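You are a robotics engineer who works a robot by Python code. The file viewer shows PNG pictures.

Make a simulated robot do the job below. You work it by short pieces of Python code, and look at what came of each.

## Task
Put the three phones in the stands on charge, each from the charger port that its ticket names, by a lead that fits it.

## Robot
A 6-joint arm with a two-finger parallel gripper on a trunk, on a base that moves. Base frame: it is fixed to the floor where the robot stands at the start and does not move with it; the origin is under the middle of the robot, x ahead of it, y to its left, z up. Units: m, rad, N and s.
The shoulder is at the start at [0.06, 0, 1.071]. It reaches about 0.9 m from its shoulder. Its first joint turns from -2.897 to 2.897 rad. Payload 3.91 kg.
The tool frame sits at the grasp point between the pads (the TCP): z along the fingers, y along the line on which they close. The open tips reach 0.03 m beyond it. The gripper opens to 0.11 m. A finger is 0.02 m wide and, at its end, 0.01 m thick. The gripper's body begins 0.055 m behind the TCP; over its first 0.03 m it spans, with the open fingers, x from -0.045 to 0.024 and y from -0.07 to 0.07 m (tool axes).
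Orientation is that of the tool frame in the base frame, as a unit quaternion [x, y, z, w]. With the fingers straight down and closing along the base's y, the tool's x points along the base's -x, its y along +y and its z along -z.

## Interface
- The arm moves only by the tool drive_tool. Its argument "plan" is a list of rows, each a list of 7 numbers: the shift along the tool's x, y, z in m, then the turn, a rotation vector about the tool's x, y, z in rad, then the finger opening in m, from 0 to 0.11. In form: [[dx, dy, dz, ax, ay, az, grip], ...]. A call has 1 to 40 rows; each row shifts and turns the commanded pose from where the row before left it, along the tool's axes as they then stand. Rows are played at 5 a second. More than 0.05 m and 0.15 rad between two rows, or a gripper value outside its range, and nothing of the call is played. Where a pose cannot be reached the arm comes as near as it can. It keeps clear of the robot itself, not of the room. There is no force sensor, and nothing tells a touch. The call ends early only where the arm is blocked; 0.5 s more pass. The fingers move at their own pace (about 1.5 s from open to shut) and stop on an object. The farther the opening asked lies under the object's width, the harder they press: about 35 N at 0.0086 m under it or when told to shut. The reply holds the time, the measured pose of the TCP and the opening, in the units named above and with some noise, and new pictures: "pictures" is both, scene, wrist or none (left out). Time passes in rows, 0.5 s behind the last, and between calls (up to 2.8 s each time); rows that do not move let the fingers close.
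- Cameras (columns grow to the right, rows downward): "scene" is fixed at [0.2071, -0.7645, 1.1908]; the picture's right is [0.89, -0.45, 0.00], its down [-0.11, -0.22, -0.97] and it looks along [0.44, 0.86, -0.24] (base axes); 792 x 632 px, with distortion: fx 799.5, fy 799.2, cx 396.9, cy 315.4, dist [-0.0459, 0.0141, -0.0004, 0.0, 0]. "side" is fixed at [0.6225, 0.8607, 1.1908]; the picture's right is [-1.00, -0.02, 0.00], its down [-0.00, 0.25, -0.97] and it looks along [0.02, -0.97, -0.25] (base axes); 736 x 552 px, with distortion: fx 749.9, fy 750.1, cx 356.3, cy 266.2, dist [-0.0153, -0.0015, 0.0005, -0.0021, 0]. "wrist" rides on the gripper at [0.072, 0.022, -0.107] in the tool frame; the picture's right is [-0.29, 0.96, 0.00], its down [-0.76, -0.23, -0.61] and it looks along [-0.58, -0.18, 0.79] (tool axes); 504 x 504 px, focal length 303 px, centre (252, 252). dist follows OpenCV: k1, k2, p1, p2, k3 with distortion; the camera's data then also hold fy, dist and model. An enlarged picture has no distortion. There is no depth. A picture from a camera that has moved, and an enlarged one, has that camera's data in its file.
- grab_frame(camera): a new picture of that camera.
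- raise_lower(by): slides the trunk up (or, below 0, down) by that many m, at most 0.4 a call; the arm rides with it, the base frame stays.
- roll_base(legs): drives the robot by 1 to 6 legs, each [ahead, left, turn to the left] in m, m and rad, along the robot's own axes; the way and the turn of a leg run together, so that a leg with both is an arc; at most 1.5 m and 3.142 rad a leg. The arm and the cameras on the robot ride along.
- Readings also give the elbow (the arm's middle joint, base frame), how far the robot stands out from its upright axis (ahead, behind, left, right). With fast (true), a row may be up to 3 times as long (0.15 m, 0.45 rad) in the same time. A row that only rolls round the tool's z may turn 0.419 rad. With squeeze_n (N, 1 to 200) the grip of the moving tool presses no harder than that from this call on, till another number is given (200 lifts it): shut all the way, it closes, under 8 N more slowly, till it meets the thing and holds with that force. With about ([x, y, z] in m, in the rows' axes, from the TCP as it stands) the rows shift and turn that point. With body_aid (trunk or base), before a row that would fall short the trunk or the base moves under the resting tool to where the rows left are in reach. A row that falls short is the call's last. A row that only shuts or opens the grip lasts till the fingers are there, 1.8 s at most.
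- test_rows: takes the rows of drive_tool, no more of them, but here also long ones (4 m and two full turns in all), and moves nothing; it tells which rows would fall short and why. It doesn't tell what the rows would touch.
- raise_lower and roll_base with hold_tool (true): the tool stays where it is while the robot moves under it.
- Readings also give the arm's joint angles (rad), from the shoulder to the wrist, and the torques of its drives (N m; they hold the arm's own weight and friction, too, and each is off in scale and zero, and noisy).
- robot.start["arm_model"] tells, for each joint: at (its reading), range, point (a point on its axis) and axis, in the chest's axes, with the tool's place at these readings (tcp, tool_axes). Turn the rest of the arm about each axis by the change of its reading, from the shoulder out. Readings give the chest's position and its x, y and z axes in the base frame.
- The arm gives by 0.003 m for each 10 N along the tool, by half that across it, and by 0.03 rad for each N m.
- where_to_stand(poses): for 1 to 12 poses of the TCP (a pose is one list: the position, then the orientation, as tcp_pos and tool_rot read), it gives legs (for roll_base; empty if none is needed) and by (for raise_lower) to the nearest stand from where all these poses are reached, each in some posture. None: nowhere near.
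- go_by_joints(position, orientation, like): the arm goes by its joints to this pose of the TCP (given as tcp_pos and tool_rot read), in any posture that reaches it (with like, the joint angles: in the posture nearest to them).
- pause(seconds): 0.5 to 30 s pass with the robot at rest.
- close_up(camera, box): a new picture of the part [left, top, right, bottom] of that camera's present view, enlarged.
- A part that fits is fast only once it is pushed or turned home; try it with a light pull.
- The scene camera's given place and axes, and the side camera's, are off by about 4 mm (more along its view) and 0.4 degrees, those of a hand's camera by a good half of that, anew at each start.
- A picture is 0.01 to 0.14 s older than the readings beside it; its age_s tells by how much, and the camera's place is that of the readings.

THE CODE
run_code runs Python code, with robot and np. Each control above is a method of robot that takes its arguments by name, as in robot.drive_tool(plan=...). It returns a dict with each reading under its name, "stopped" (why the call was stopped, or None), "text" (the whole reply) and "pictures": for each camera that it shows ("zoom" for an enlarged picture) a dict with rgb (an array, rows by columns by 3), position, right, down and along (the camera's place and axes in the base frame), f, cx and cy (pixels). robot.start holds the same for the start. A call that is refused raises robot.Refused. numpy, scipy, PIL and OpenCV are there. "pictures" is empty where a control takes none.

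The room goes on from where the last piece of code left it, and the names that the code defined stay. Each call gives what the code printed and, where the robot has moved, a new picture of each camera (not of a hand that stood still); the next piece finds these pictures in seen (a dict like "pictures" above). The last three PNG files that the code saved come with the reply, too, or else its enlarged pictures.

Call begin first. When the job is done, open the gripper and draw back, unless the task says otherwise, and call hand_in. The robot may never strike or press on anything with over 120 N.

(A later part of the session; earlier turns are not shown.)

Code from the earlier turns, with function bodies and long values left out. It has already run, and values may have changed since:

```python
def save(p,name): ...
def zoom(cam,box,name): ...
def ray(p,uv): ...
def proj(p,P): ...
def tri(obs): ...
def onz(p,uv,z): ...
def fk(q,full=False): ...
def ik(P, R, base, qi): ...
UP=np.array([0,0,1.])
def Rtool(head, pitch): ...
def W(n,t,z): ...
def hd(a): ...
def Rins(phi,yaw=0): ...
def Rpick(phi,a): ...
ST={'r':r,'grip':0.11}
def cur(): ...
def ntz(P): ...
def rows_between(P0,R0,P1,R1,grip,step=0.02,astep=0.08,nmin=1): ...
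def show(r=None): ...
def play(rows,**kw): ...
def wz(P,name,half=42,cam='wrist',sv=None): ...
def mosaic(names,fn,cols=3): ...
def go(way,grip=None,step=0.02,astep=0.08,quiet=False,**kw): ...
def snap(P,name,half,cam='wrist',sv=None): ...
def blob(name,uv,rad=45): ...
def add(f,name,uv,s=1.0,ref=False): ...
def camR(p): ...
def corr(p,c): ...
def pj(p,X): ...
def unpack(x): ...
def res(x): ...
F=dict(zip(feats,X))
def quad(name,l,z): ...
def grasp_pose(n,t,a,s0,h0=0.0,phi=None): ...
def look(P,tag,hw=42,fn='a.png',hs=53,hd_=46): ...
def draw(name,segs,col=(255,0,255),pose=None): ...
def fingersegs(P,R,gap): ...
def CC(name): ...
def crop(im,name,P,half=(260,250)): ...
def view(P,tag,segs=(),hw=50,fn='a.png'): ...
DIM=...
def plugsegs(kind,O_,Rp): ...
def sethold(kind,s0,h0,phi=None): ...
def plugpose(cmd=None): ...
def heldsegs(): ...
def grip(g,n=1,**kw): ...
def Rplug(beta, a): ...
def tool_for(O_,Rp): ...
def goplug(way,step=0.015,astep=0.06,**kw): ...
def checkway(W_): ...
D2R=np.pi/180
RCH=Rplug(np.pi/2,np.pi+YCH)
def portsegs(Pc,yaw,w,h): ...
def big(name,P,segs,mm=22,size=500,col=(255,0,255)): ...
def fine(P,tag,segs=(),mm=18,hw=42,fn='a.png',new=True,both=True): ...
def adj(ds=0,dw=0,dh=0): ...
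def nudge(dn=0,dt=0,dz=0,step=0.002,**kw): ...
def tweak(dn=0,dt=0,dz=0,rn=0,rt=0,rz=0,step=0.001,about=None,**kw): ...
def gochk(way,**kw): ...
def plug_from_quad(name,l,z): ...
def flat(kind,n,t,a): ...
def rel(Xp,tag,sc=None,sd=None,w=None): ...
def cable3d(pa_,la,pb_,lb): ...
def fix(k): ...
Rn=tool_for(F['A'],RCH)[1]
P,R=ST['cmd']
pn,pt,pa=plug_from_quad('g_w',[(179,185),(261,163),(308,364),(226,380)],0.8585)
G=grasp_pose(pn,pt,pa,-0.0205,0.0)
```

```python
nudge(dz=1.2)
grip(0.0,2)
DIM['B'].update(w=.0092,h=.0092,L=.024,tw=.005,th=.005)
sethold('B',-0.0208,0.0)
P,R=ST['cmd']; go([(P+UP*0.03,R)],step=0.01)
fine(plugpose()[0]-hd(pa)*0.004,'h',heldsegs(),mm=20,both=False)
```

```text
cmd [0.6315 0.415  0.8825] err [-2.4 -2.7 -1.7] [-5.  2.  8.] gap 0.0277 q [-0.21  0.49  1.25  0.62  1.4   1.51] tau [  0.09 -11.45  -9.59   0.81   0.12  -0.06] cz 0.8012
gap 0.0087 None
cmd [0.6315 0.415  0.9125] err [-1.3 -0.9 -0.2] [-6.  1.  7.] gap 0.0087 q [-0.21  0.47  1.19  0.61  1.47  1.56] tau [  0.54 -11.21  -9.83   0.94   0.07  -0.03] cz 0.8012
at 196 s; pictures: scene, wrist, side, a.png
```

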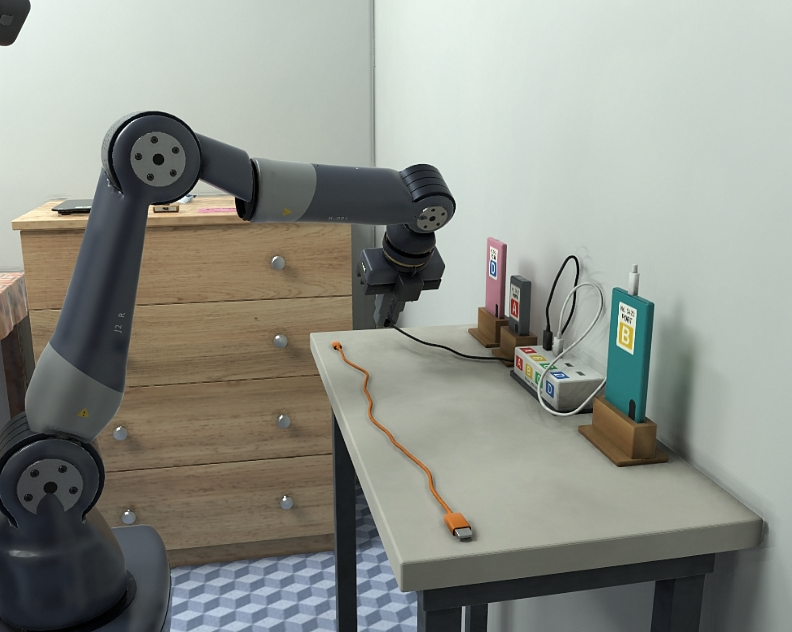

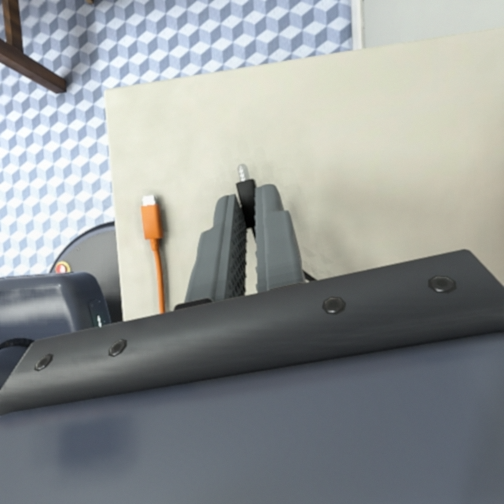

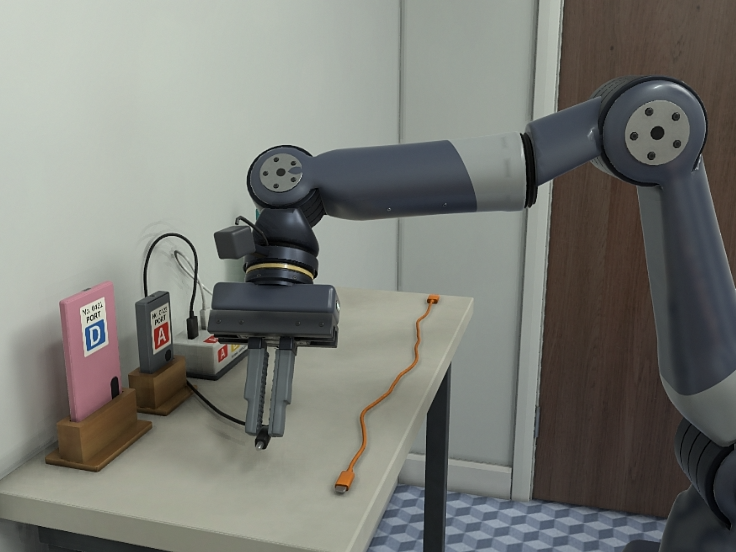

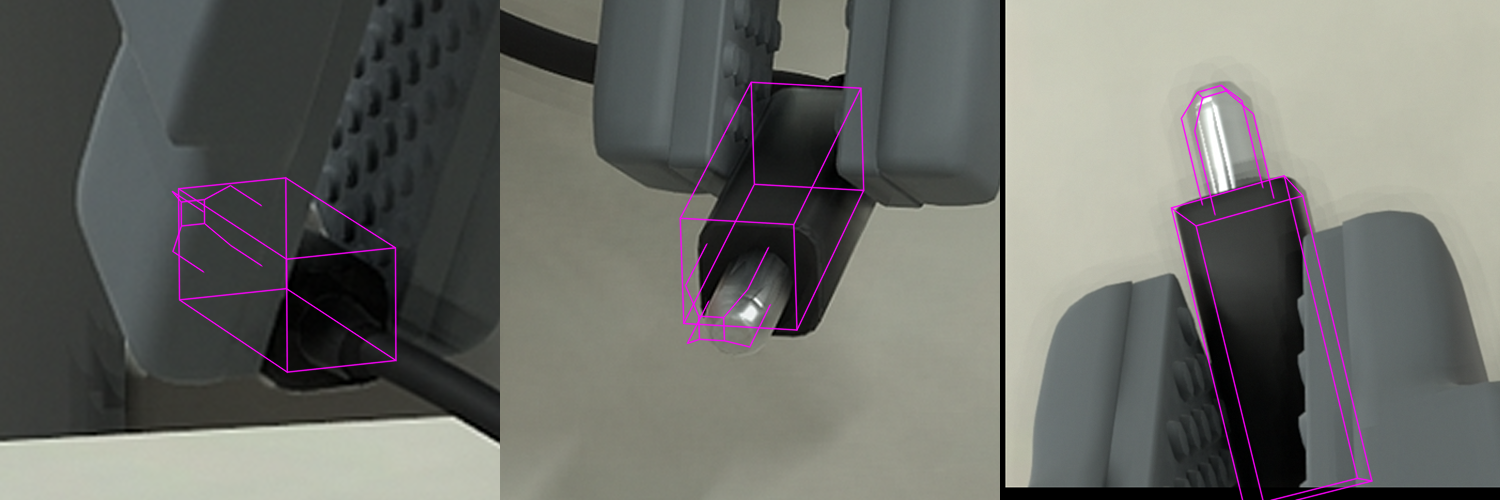

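```python
RGR=Rplug(np.pi/2,np.pi-0.023)
goplug([(W(0.64,0.41,0.94),Rplug(20*D2R,100*D2R)),(W(0.65,0.36,0.965),Rplug(60*D2R,120*D2R)),(W(0.68,0.31,0.99),Rplug(85*D2R,155*D2R)),(W(0.73,0.285,1.005),RGR)])
fine(plugpose()[0]+UP*0.005,'h',heldsegs(),mm=35,hw=70,both=False)
```

```text
q min [-0.55  0.14  0.78 -0.75  0.71  0.43] max [-0.22  0.52  1.38  0.55  1.83  1.73] err 0.0
cmd [0.7043 0.2856 1.0348] err [-1.9 -1.2  0.5] [-4. -4.  3.] gap 0.0087 q [-0.25  0.13  1.39 -0.35  0.7   0.43] tau [ -0.16  -7.79 -10.8   -0.4   -0.91   0.01] cz 0.8012
at 204 s; pictures: scene, wrist, side, a.png
```

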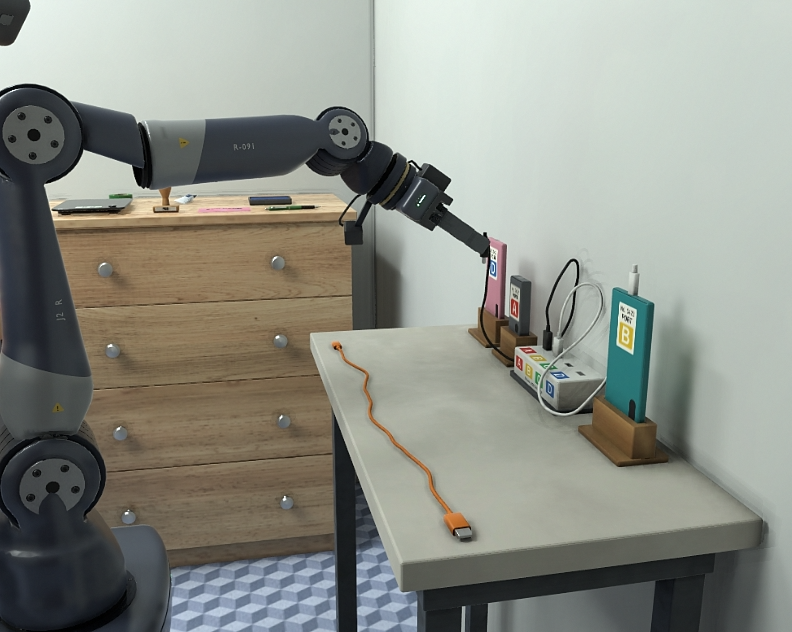

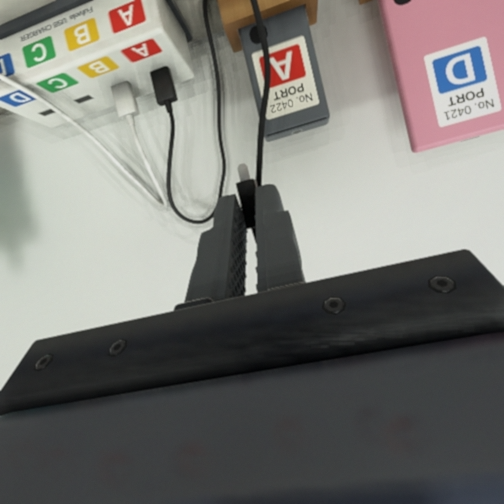

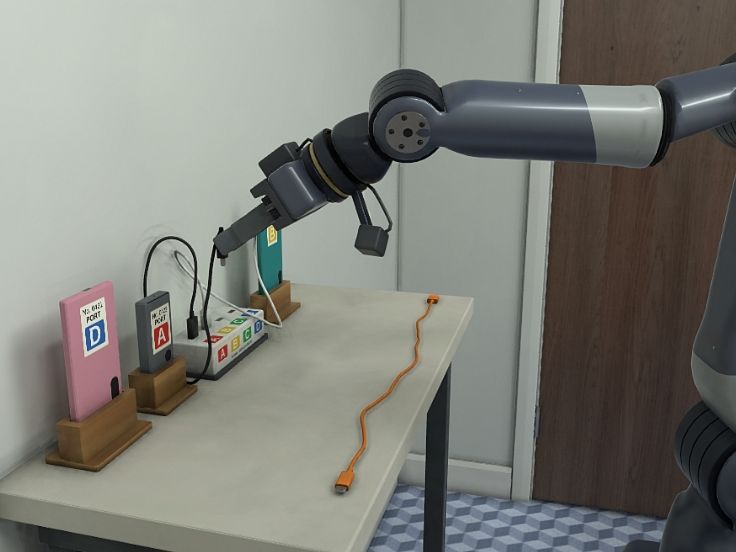

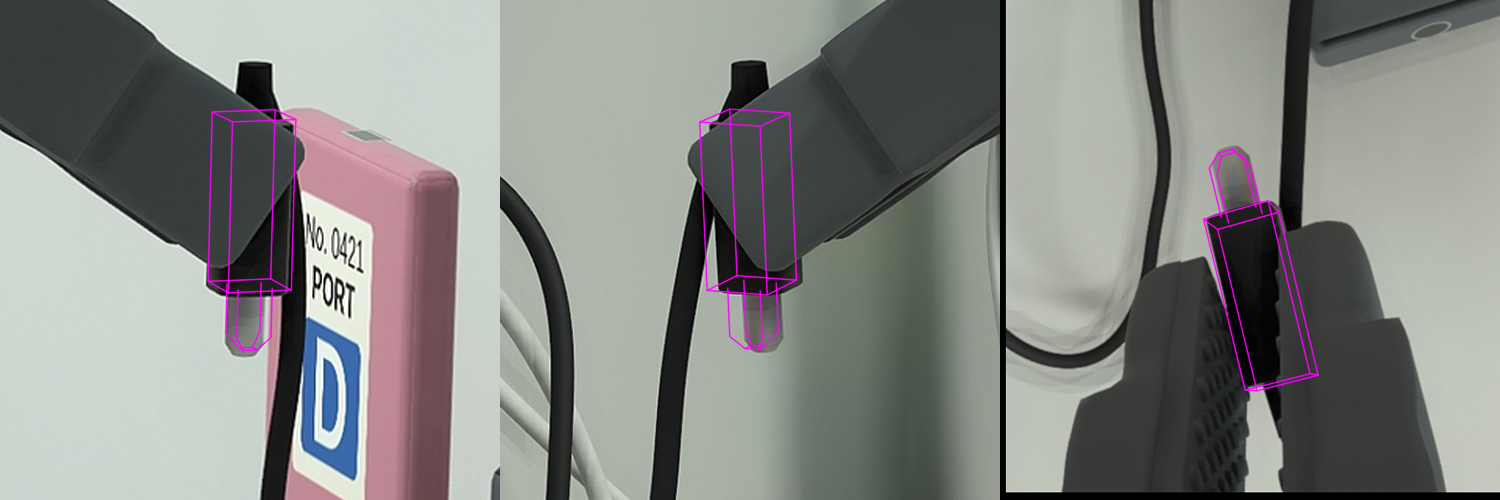

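```python
adj(ds=0.6)
goplug([(W(0.76,0.272,1.0),RGR),(W(0.812,0.272,1.0),RGR),(W(0.812,0.312,0.995),RGR),(F['grey']+W(0.001,0.0015,0.018),RGR)],step=0.01)
fine(F['grey']+UP*0.012,'h',(),mm=18)
```

```text
q min [-0.29  0.16  1.12 -0.4   0.69  0.31] max [-0.18  0.38  1.36 -0.25  0.73  0.49] err 0.0
cmd [0.77   0.3185 1.0152] err [-2.6 -1.1 -1.4] [-4. -4.  3.] gap 0.0087 q [-0.28  0.34  1.22 -0.4   0.69  0.5 ] tau [  0.71 -10.66 -10.81  -0.23  -0.84  -0.09] cz 0.8012
at 208 s; pictures: scene, wrist, side, a.png
```

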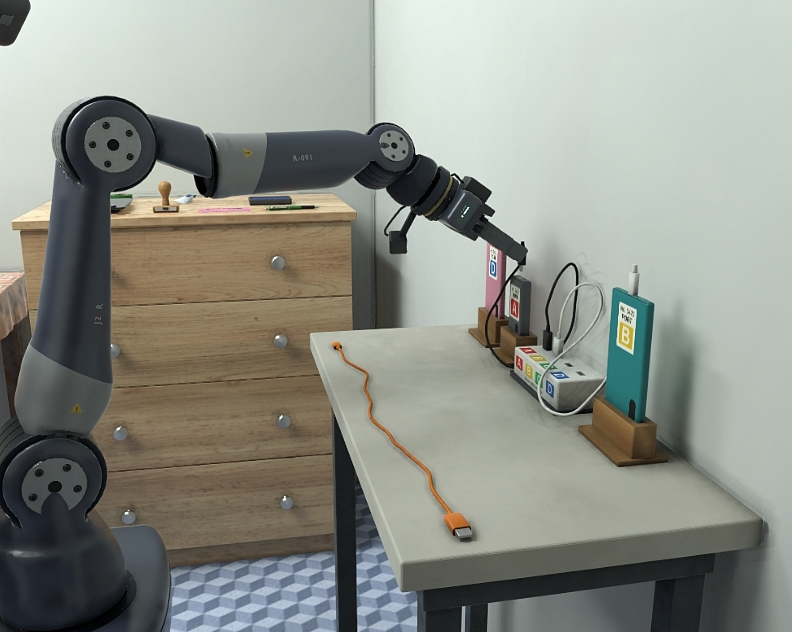

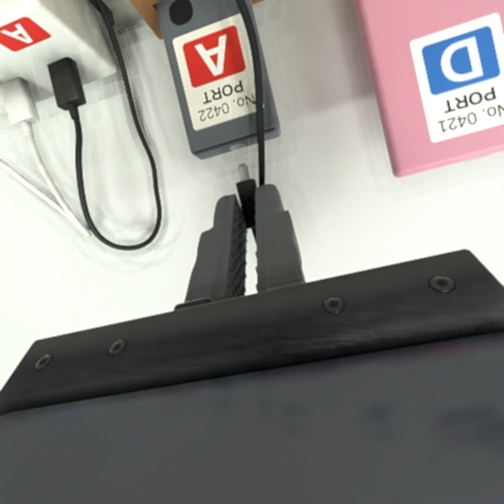

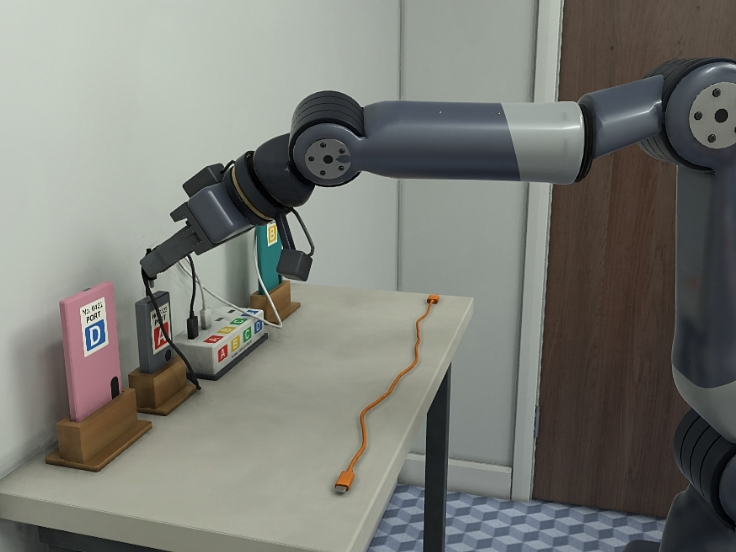

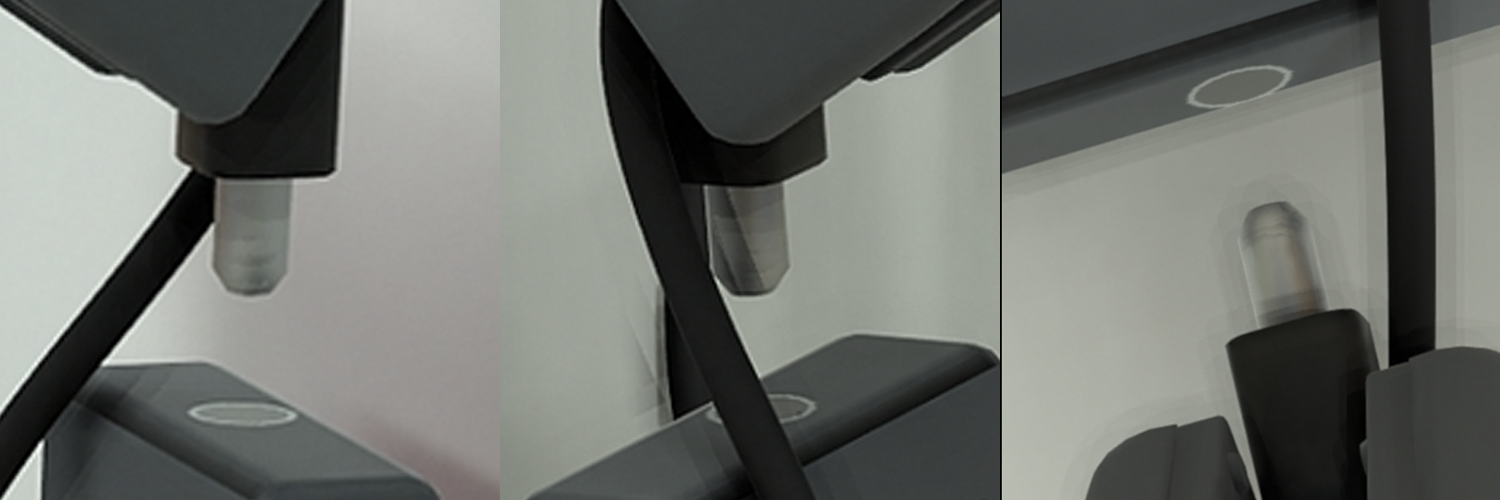

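```python
goplug([(W(0.80,0.353,0.99),RGR),(W(0.824,0.353,0.976),RGR),(W(0.824,0.322,0.976),RGR),(W(0.812,0.318,0.984),RGR),(F['grey']+W(0.001,0.0015,0.014),RGR)],step=0.008)
fine(F['grey']+UP*0.010,'h',(),mm=18)
```

```text
q min [-0.36  0.34  1.08 -0.46  0.69  0.47] max [-0.28  0.45  1.21 -0.38  0.76  0.58] err 0.0
cmd [0.77   0.3185 1.0112] err [-1.4 -0.9 -1.3] [-3. -4.  1.] gap 0.0087 q [-0.28  0.34  1.23 -0.41  0.68  0.5 ] tau [  0.22 -10.42 -11.33  -0.25  -0.75  -0.06] cz 0.8012
at 212 s; pictures: scene, wrist, side, a.png
```

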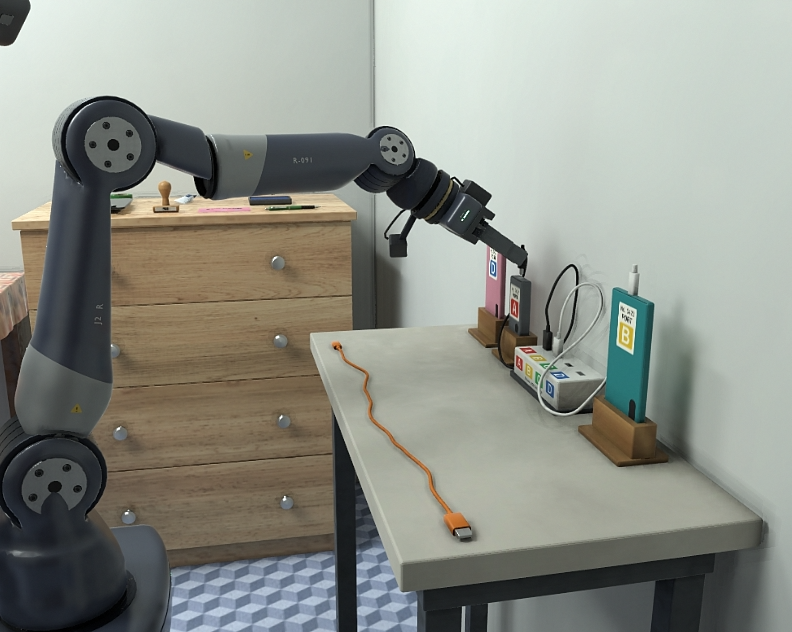

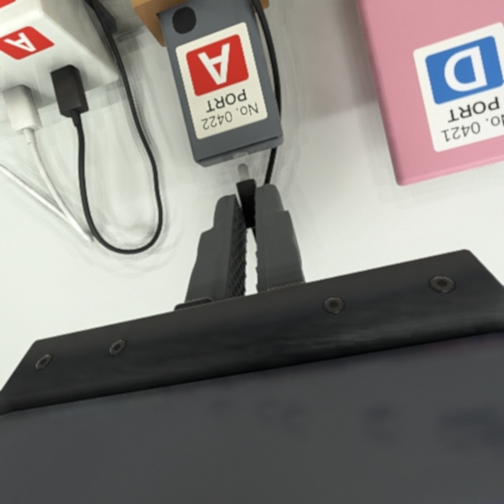

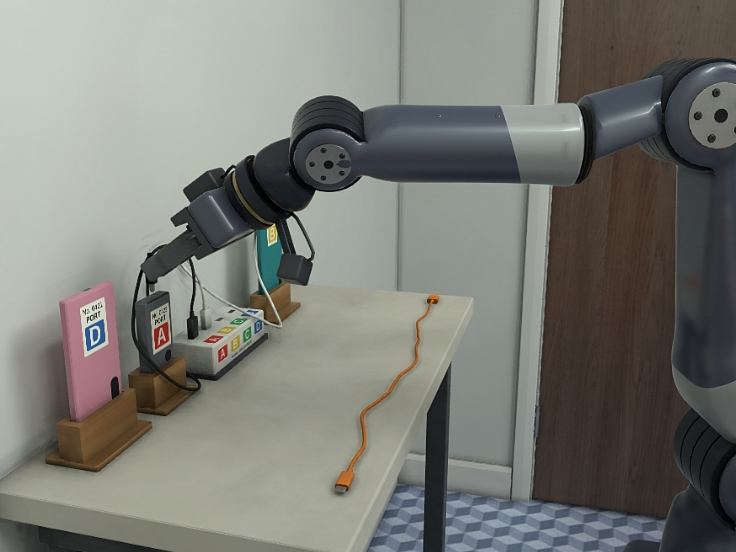

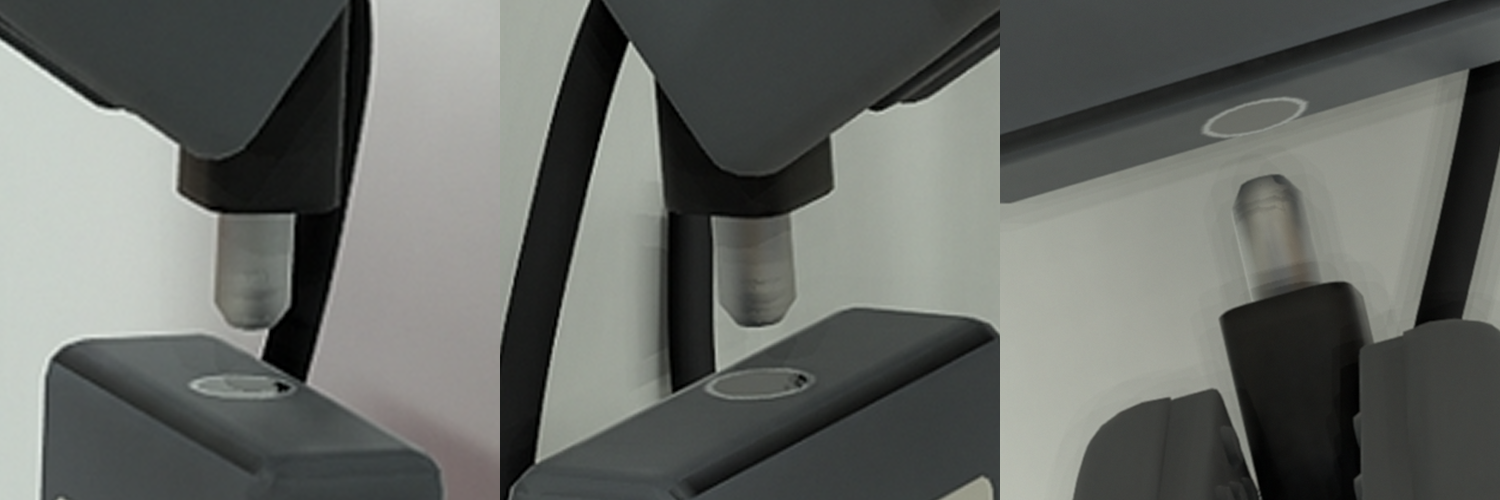

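```python
d=rel(F['grey'],'h',((251,324),(243,386)),((258,320),(261,384)),((262,180),(254,117)))
nudge(-d[0],-d[1],-(d[2]-1.0))
fine(F['grey']+UP*0.005,'h',(),mm=12)
```

```text
tip - port (n,t,z) mm [ 0.2  -0.55  4.57] res [-0.2  1.2  0.3  0.9  0.6  1.9]
cmd [0.7698 0.319  1.0076] err [-2.3 -0.8 -0.3] [-3. -4.  1.] gap 0.0087 q [-0.29  0.34  1.23 -0.42  0.67  0.51] tau [  0.17 -10.45 -10.81  -0.44  -0.83   0.03] cz 0.8012
at 213 s; pictures: scene, wrist, side, a.png
```

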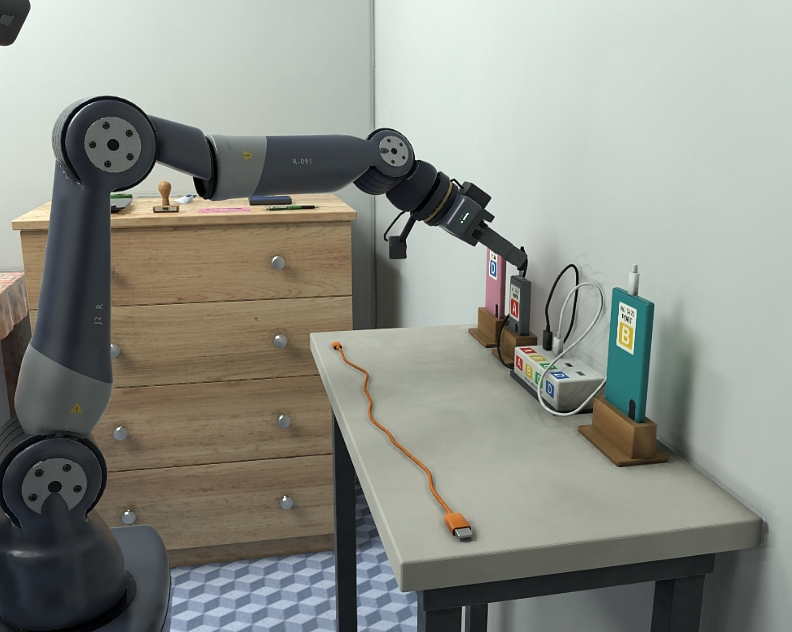

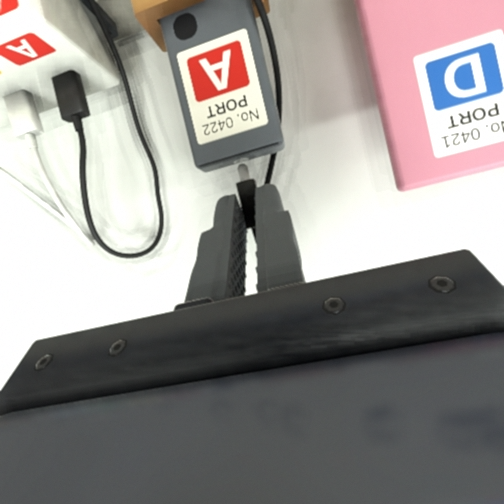

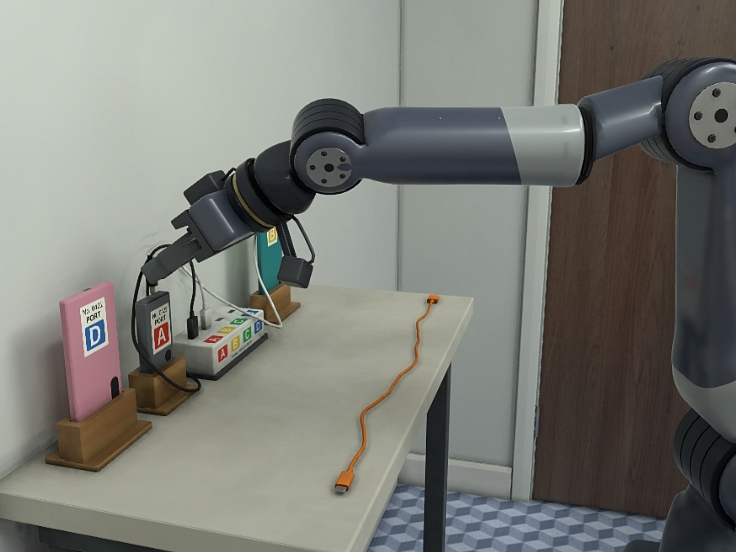

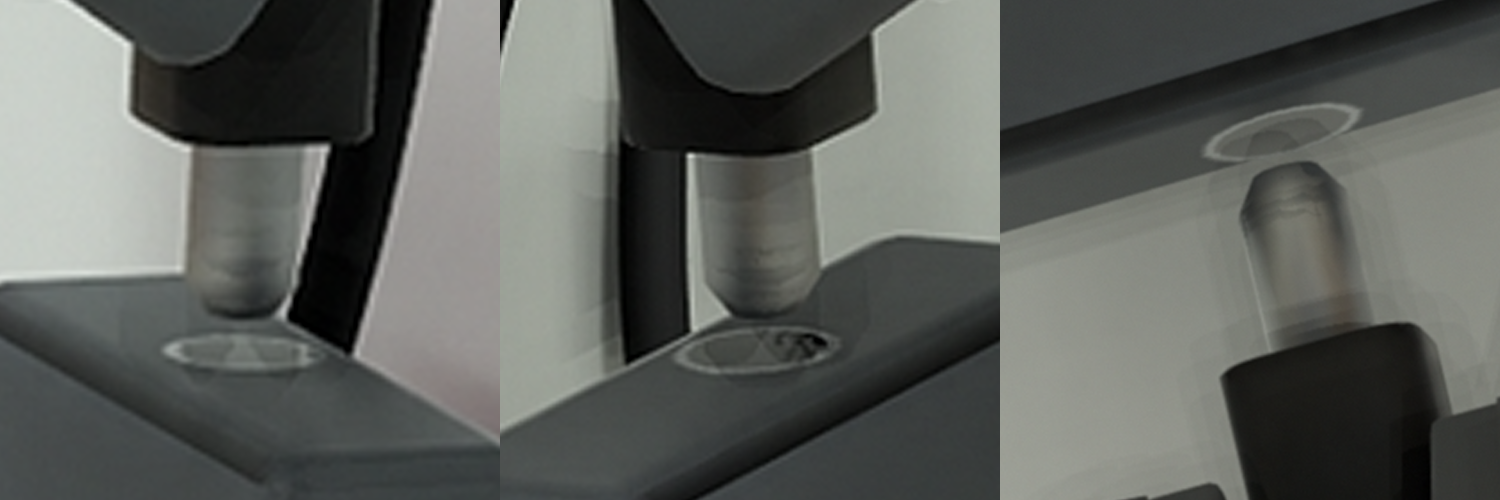

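```python
d=rel(F['grey'],'h',((243,310),(243,352)),((265,308),(258,350)),((286,169),(281,132)))
nudge(-d[0]*0.8,-d[1]*0.8,-2,step=0.001)
nudge(0.1,0,-3,step=0.001)
look(F['grey']+UP*0.004,'h2')
tweak(dn=0.7,dz=-4,rt=6)
look(F['grey']+UP*0.004,'h3')
mosaic([big(t+k,F['grey']+UP*0.005,(),12) for t in('h2','h3') for k in('_sc','_sd','_w')],'a.png')
```

```text
tip - port (n,t,z) mm [-0.28 -0.22  2.  ] res [-2.4  2.4 -2.   1.3 -0.8  3.8]
cmd [0.7701 0.3192 1.0056] err [-2.5 -2.6 -0. ] [-3. -6.  1.] gap 0.0087 q [-0.29  0.34  1.24 -0.42  0.66  0.52] tau [  0.63  -9.95 -10.76  -0.17  -0.61  -0.08] cz 0.8012
cmd [0.7702 0.3192 1.0026] err [-1.2 -1.6  1.1] [-4. -6.  3.] gap 0.0087 q [-0.29  0.34  1.25 -0.43  0.66  0.52] tau [ 0.86 -9.1  -8.61  0.02 -0.38 -0.07] cz 0.8012
cmd [0.7711 0.3192 0.9988] err [-3.7 -1.3  3.9] [ -5. -12.   1.] gap 0.0087 q [-0.29  0.34  1.25 -0.43  0.65  0.53] tau [-0.87 -7.38 -6.12  0.19 -0.06  0.06] cz 0.8013
at 216 s; pictures: scene, wrist, side, a.png
```

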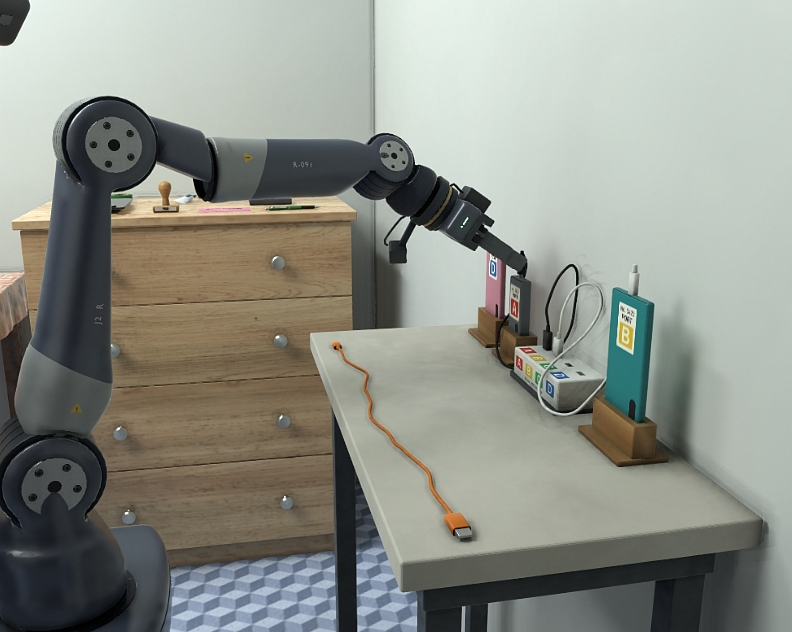

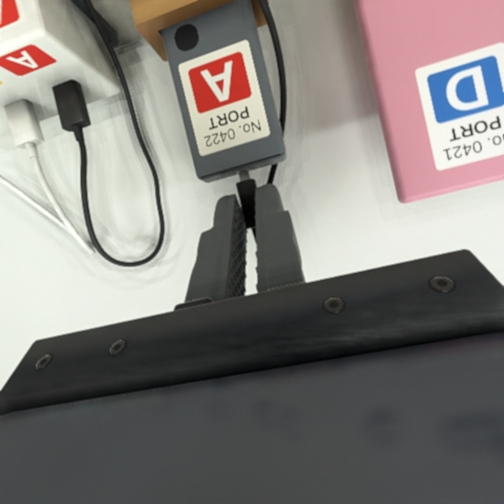

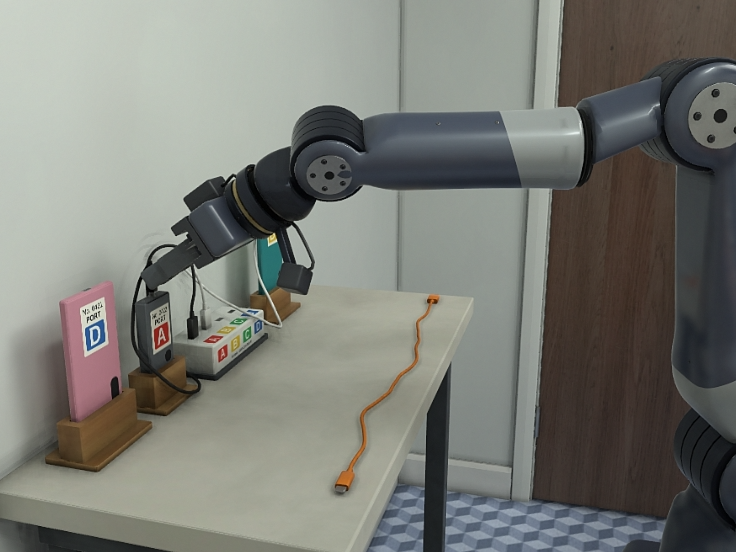

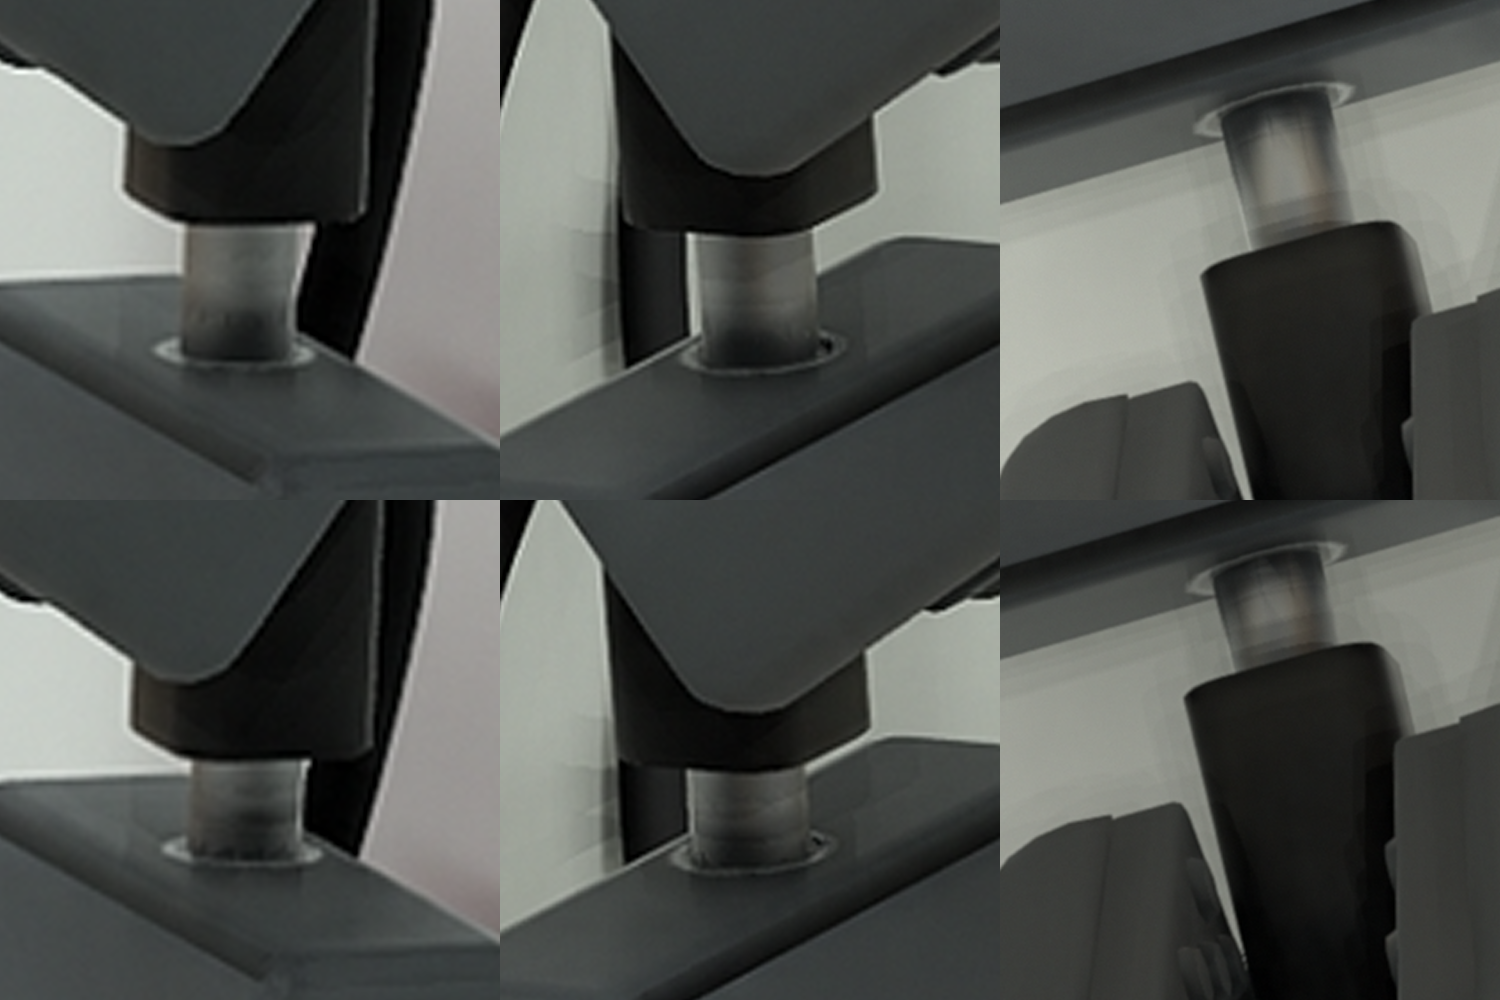

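```python
tweak(dn=0.7,dz=-5,rt=6)
look(F['grey']+UP*0.002,'h2')
tweak(dn=0.3,dz=-4,rt=3)
look(F['grey']+UP*0.002,'h3')
mosaic([big(t+k,F['grey']+UP*0.003,(),12) for t in('h2','h3') for k in('_sc','_sd','_w')],'a.png')
```

```text
cmd [0.7719 0.3192 0.994 ] err [-3.2 -0.8  3.7] [ -0. -17.   1.] gap 0.0087 q [-0.28  0.35  1.25 -0.43  0.65  0.53] tau [-0.26 -6.64 -5.12  0.56  0.37 -0.07] cz 0.8012
cmd [0.7723 0.3192 0.99  ] err [-2.2 -1.8  6.3] [ -5. -16.   3.] gap 0.0087 q [-0.28  0.35  1.25 -0.43  0.65  0.53] tau [-0.34 -5.05 -0.76  0.64  1.13  0.02] cz 0.8014
at 218 s; pictures: scene, wrist, side, a.png
```

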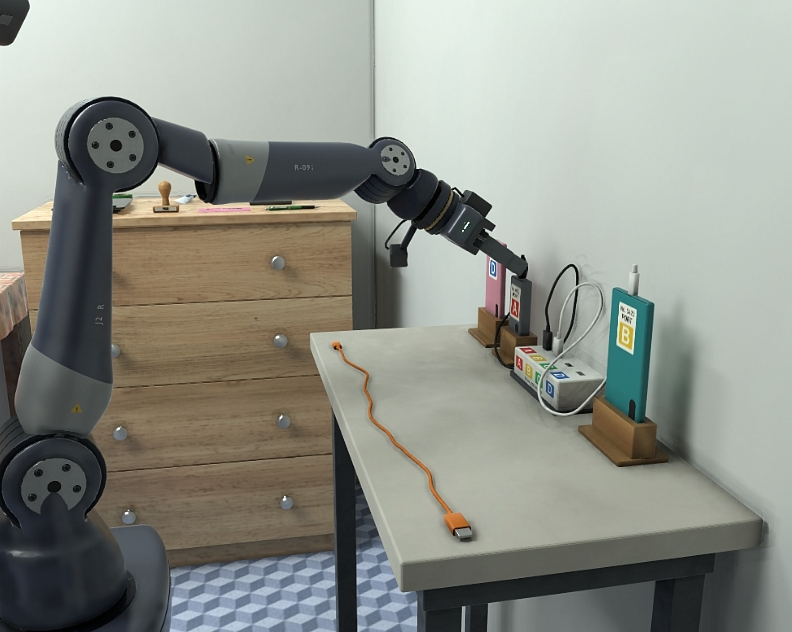

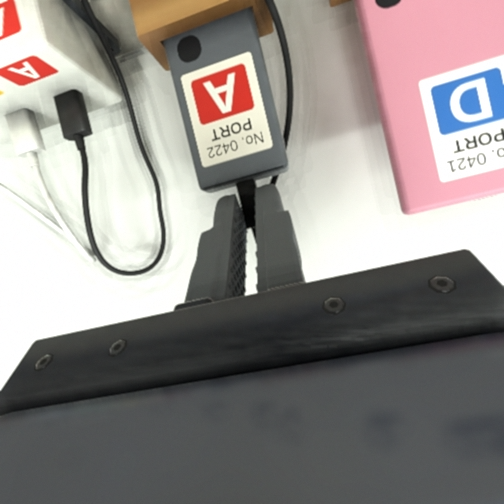

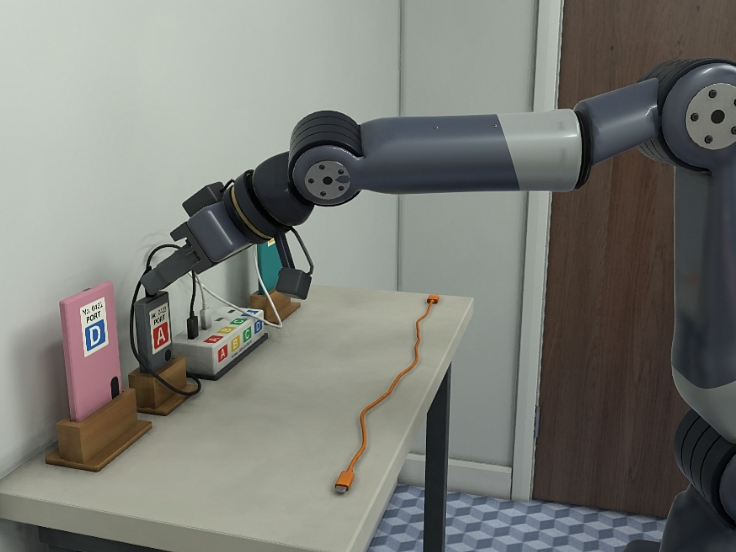

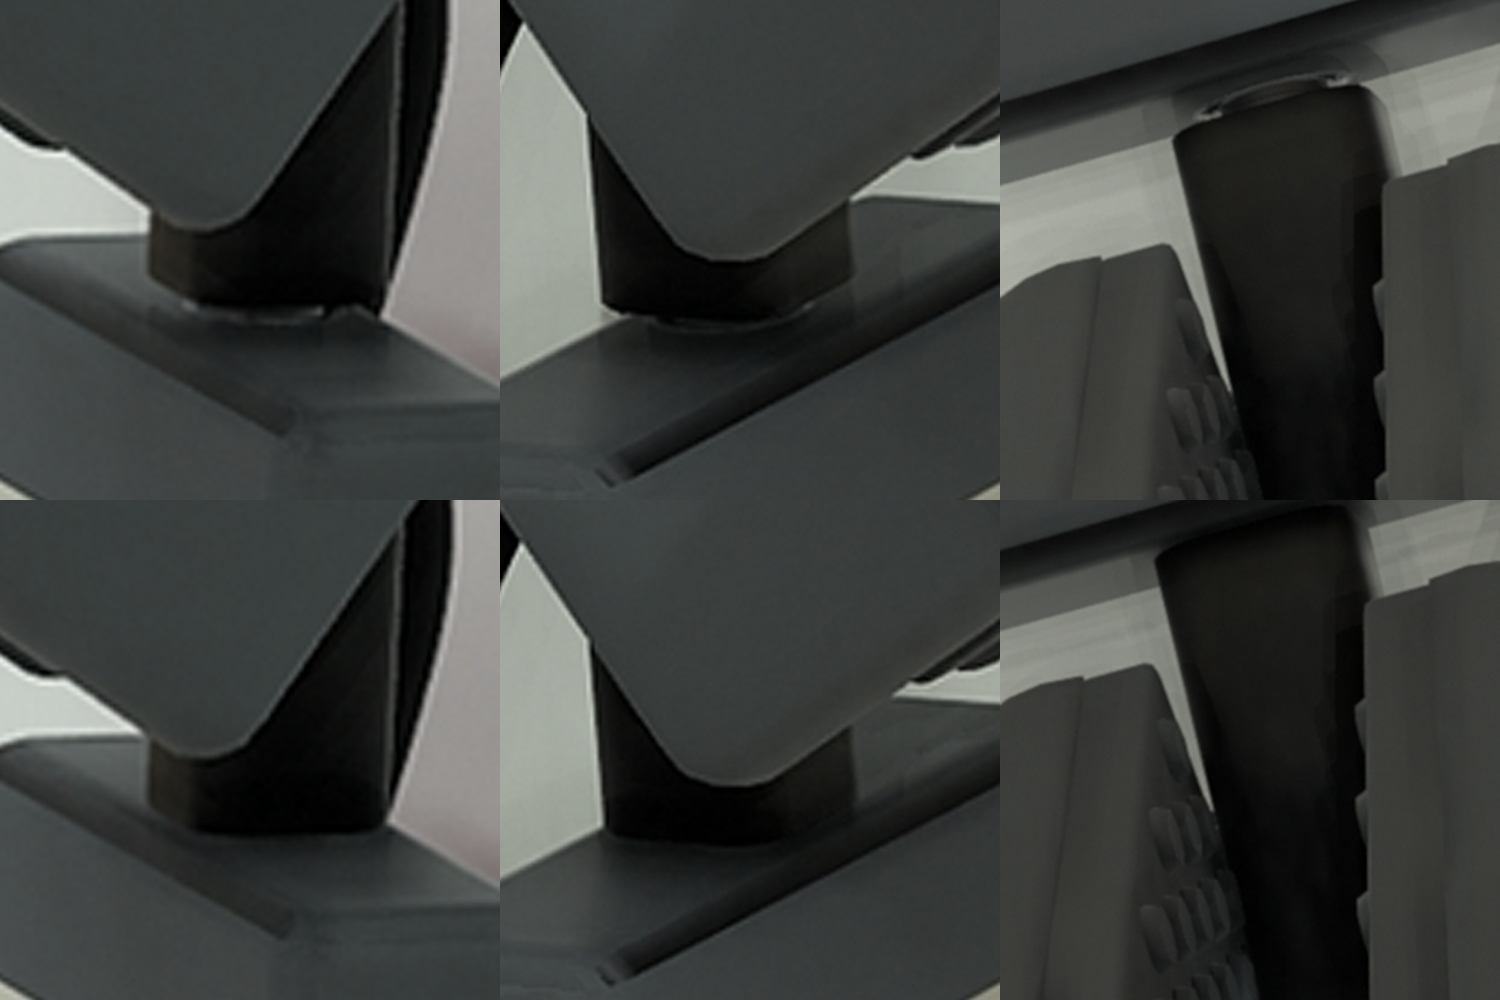

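```python
tweak(dn=0.1,dz=-1.5,rt=2)
Rn=tool_for(F['grey'],RGR)[1]
go([(W(0.7703,0.3192,0.9963),Rn)],step=0.002,astep=0.01)
nudge(dz=2.5,step=0.001)
look(F['grey']+UP*0.002,'h2')
nudge(dz=-3.0,step=0.001)
grip(0.017,3)
P,R=ST['cmd']
go([(P-R[:,2]*0.04,R)],step=0.007)
go([(P-R[:,2]*0.09+UP*0.01,R)],step=0.02)
look(F['grey']+UP*0.01,'h3')
mosaic([big('h2'+k,F['grey']+UP*0.003,(),12) for k in('_sc','_sd','_w')]+[big('h3'+k,F['grey']+W(0,0,0.012),(),26) for k in('_sc','_sd','_w')],'a.png')
```

```text
cmd [0.7725 0.3192 0.9886] err [-2.5 -2.1  7.5] [ -2. -23.   4.] gap 0.0087 q [-0.28  0.35  1.26 -0.43  0.64  0.53] tau [ 0.78 -4.34 -0.05  0.59  1.36  0.01] cz 0.8016
cmd [0.7703 0.3192 0.9963] err [-1.7 -0.6 -0.9] [-4. -3.  3.] gap 0.0087 q [-0.29  0.34  1.26 -0.43  0.64  0.53] tau [-0.54 -9.66 -9.75 -0.05 -0.54 -0.05] cz 0.8023
cmd [0.7703 0.3192 0.9988] err [-2.  -1.9  1. ] [-4.  2.  6.] gap 0.0087 q [-0.28  0.34  1.25 -0.42  0.65  0.52] tau [  0.15 -11.03 -11.94  -0.44  -0.84  -0.02] cz 0.8024
cmd [0.7703 0.3192 0.9958] err [-1.3 -2.3  1. ] [-4. -3.  3.] gap 0.0087 q [-0.28  0.34  1.26 -0.43  0.64  0.53] tau [ 0.92 -9.24 -7.97 -0.2  -0.24  0.02] cz 0.8025
gap 0.0166 None
cmd [0.7375 0.32   1.0187] err [-2.7 -2.7 -0.6] [-4. -6.  3.] gap 0.0166 q [-0.31  0.25  1.31 -0.44  0.69  0.53] tau [  0.53  -9.27 -10.87  -0.3   -0.71  -0.07] cz 0.8024
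cmd [0.6966 0.3209 1.0574] err [-2.6 -1.  -0.9] [-4. -6.  3.] gap 0.0166 q [-0.35  0.14  1.32 -0.43  0.8   0.52] tau [  0.86  -8.35 -10.53  -0.29  -0.82  -0.09] cz 0.8024
at 227 s; pictures: scene, wrist, side, a.png
```

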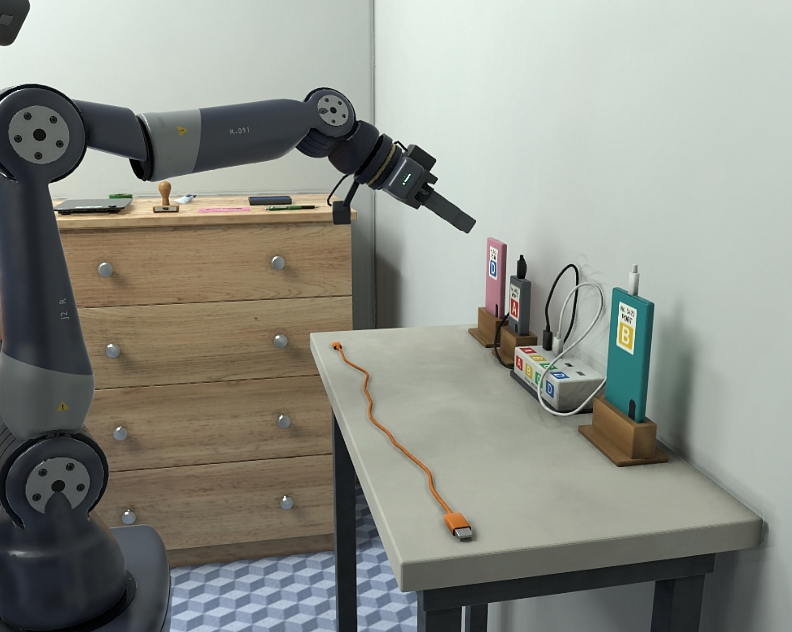

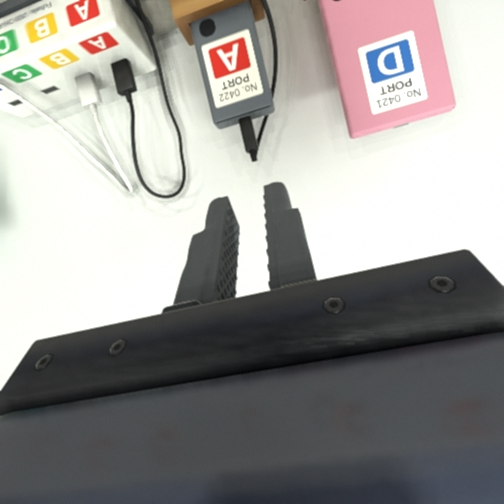

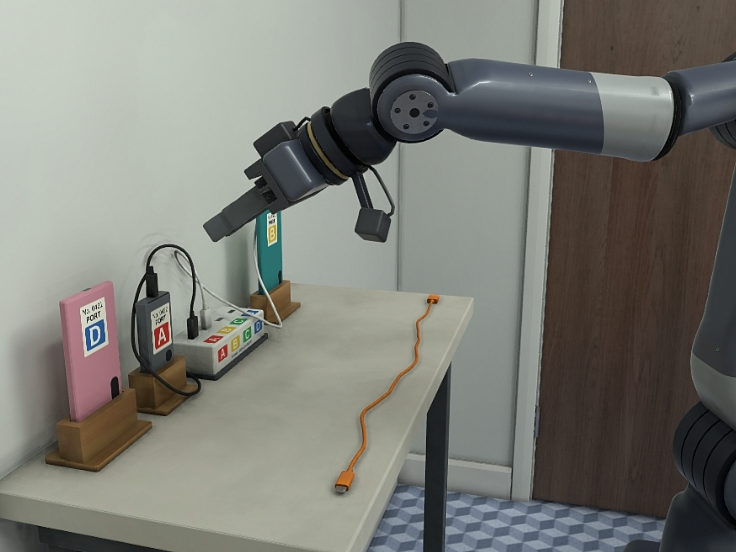

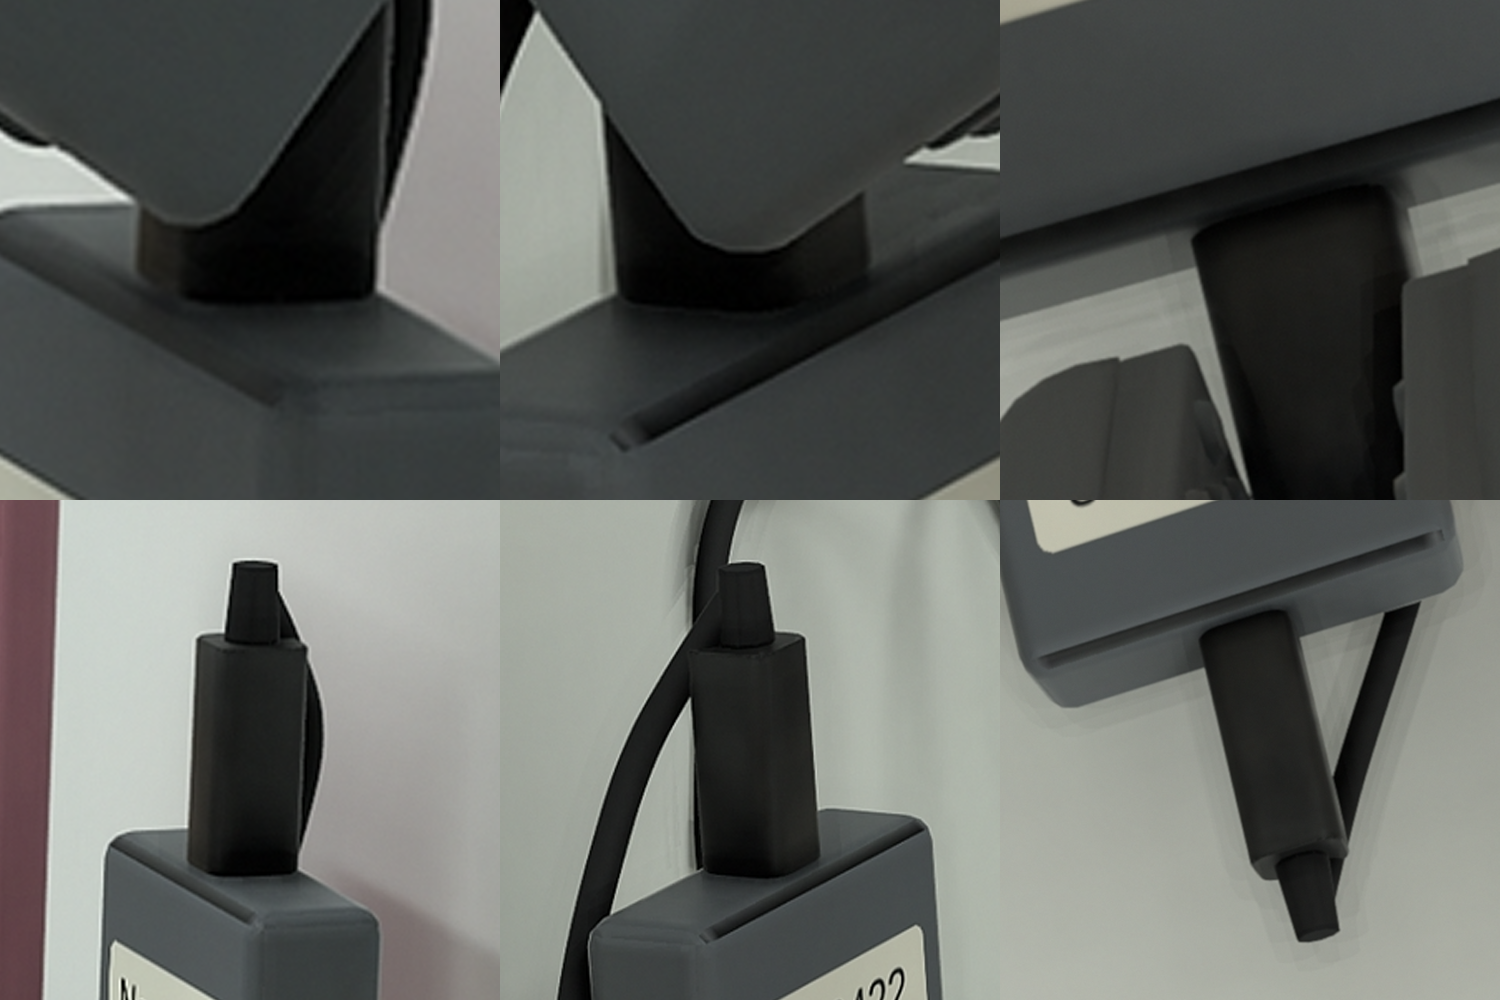

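```python
G=grasp_pose(0.5701,-0.128,-88.5*D2R,-0.020,0.0)
gochk([(W(0.63,0.2,1.04),Rins(55*D2R,0)),(W(0.6,0.05,1.0),Rins(70*D2R,-0.6)),(W(0.58,-0.07,0.97),Rpick(15*D2R,-88*D2R)),(G[0]+UP*0.025,G[1])],grip=0.03)
look(W(0.570,-0.118,0.855),'g',hw=55)
mosaic(['g_sc','g_w'],'a.png')
```

```text
q min [-0.29  0.05  1.05 -0.59  0.87 -2.13] max [ 0.51  0.38  1.4  -0.    1.6   0.41] err 0.0
cmd [ 0.5693 -0.099   0.9063] err [-1.  -3.2  1.5] [-6.  1.  4.] gap 0.0299 q [ 0.45  0.33  1.39 -0.59  1.17 -1.89] tau [ -0.03 -10.08  -9.88  -0.78  -0.17   0.  ] cz 0.8024
at 235 s; pictures: scene, wrist, side, a.png
```

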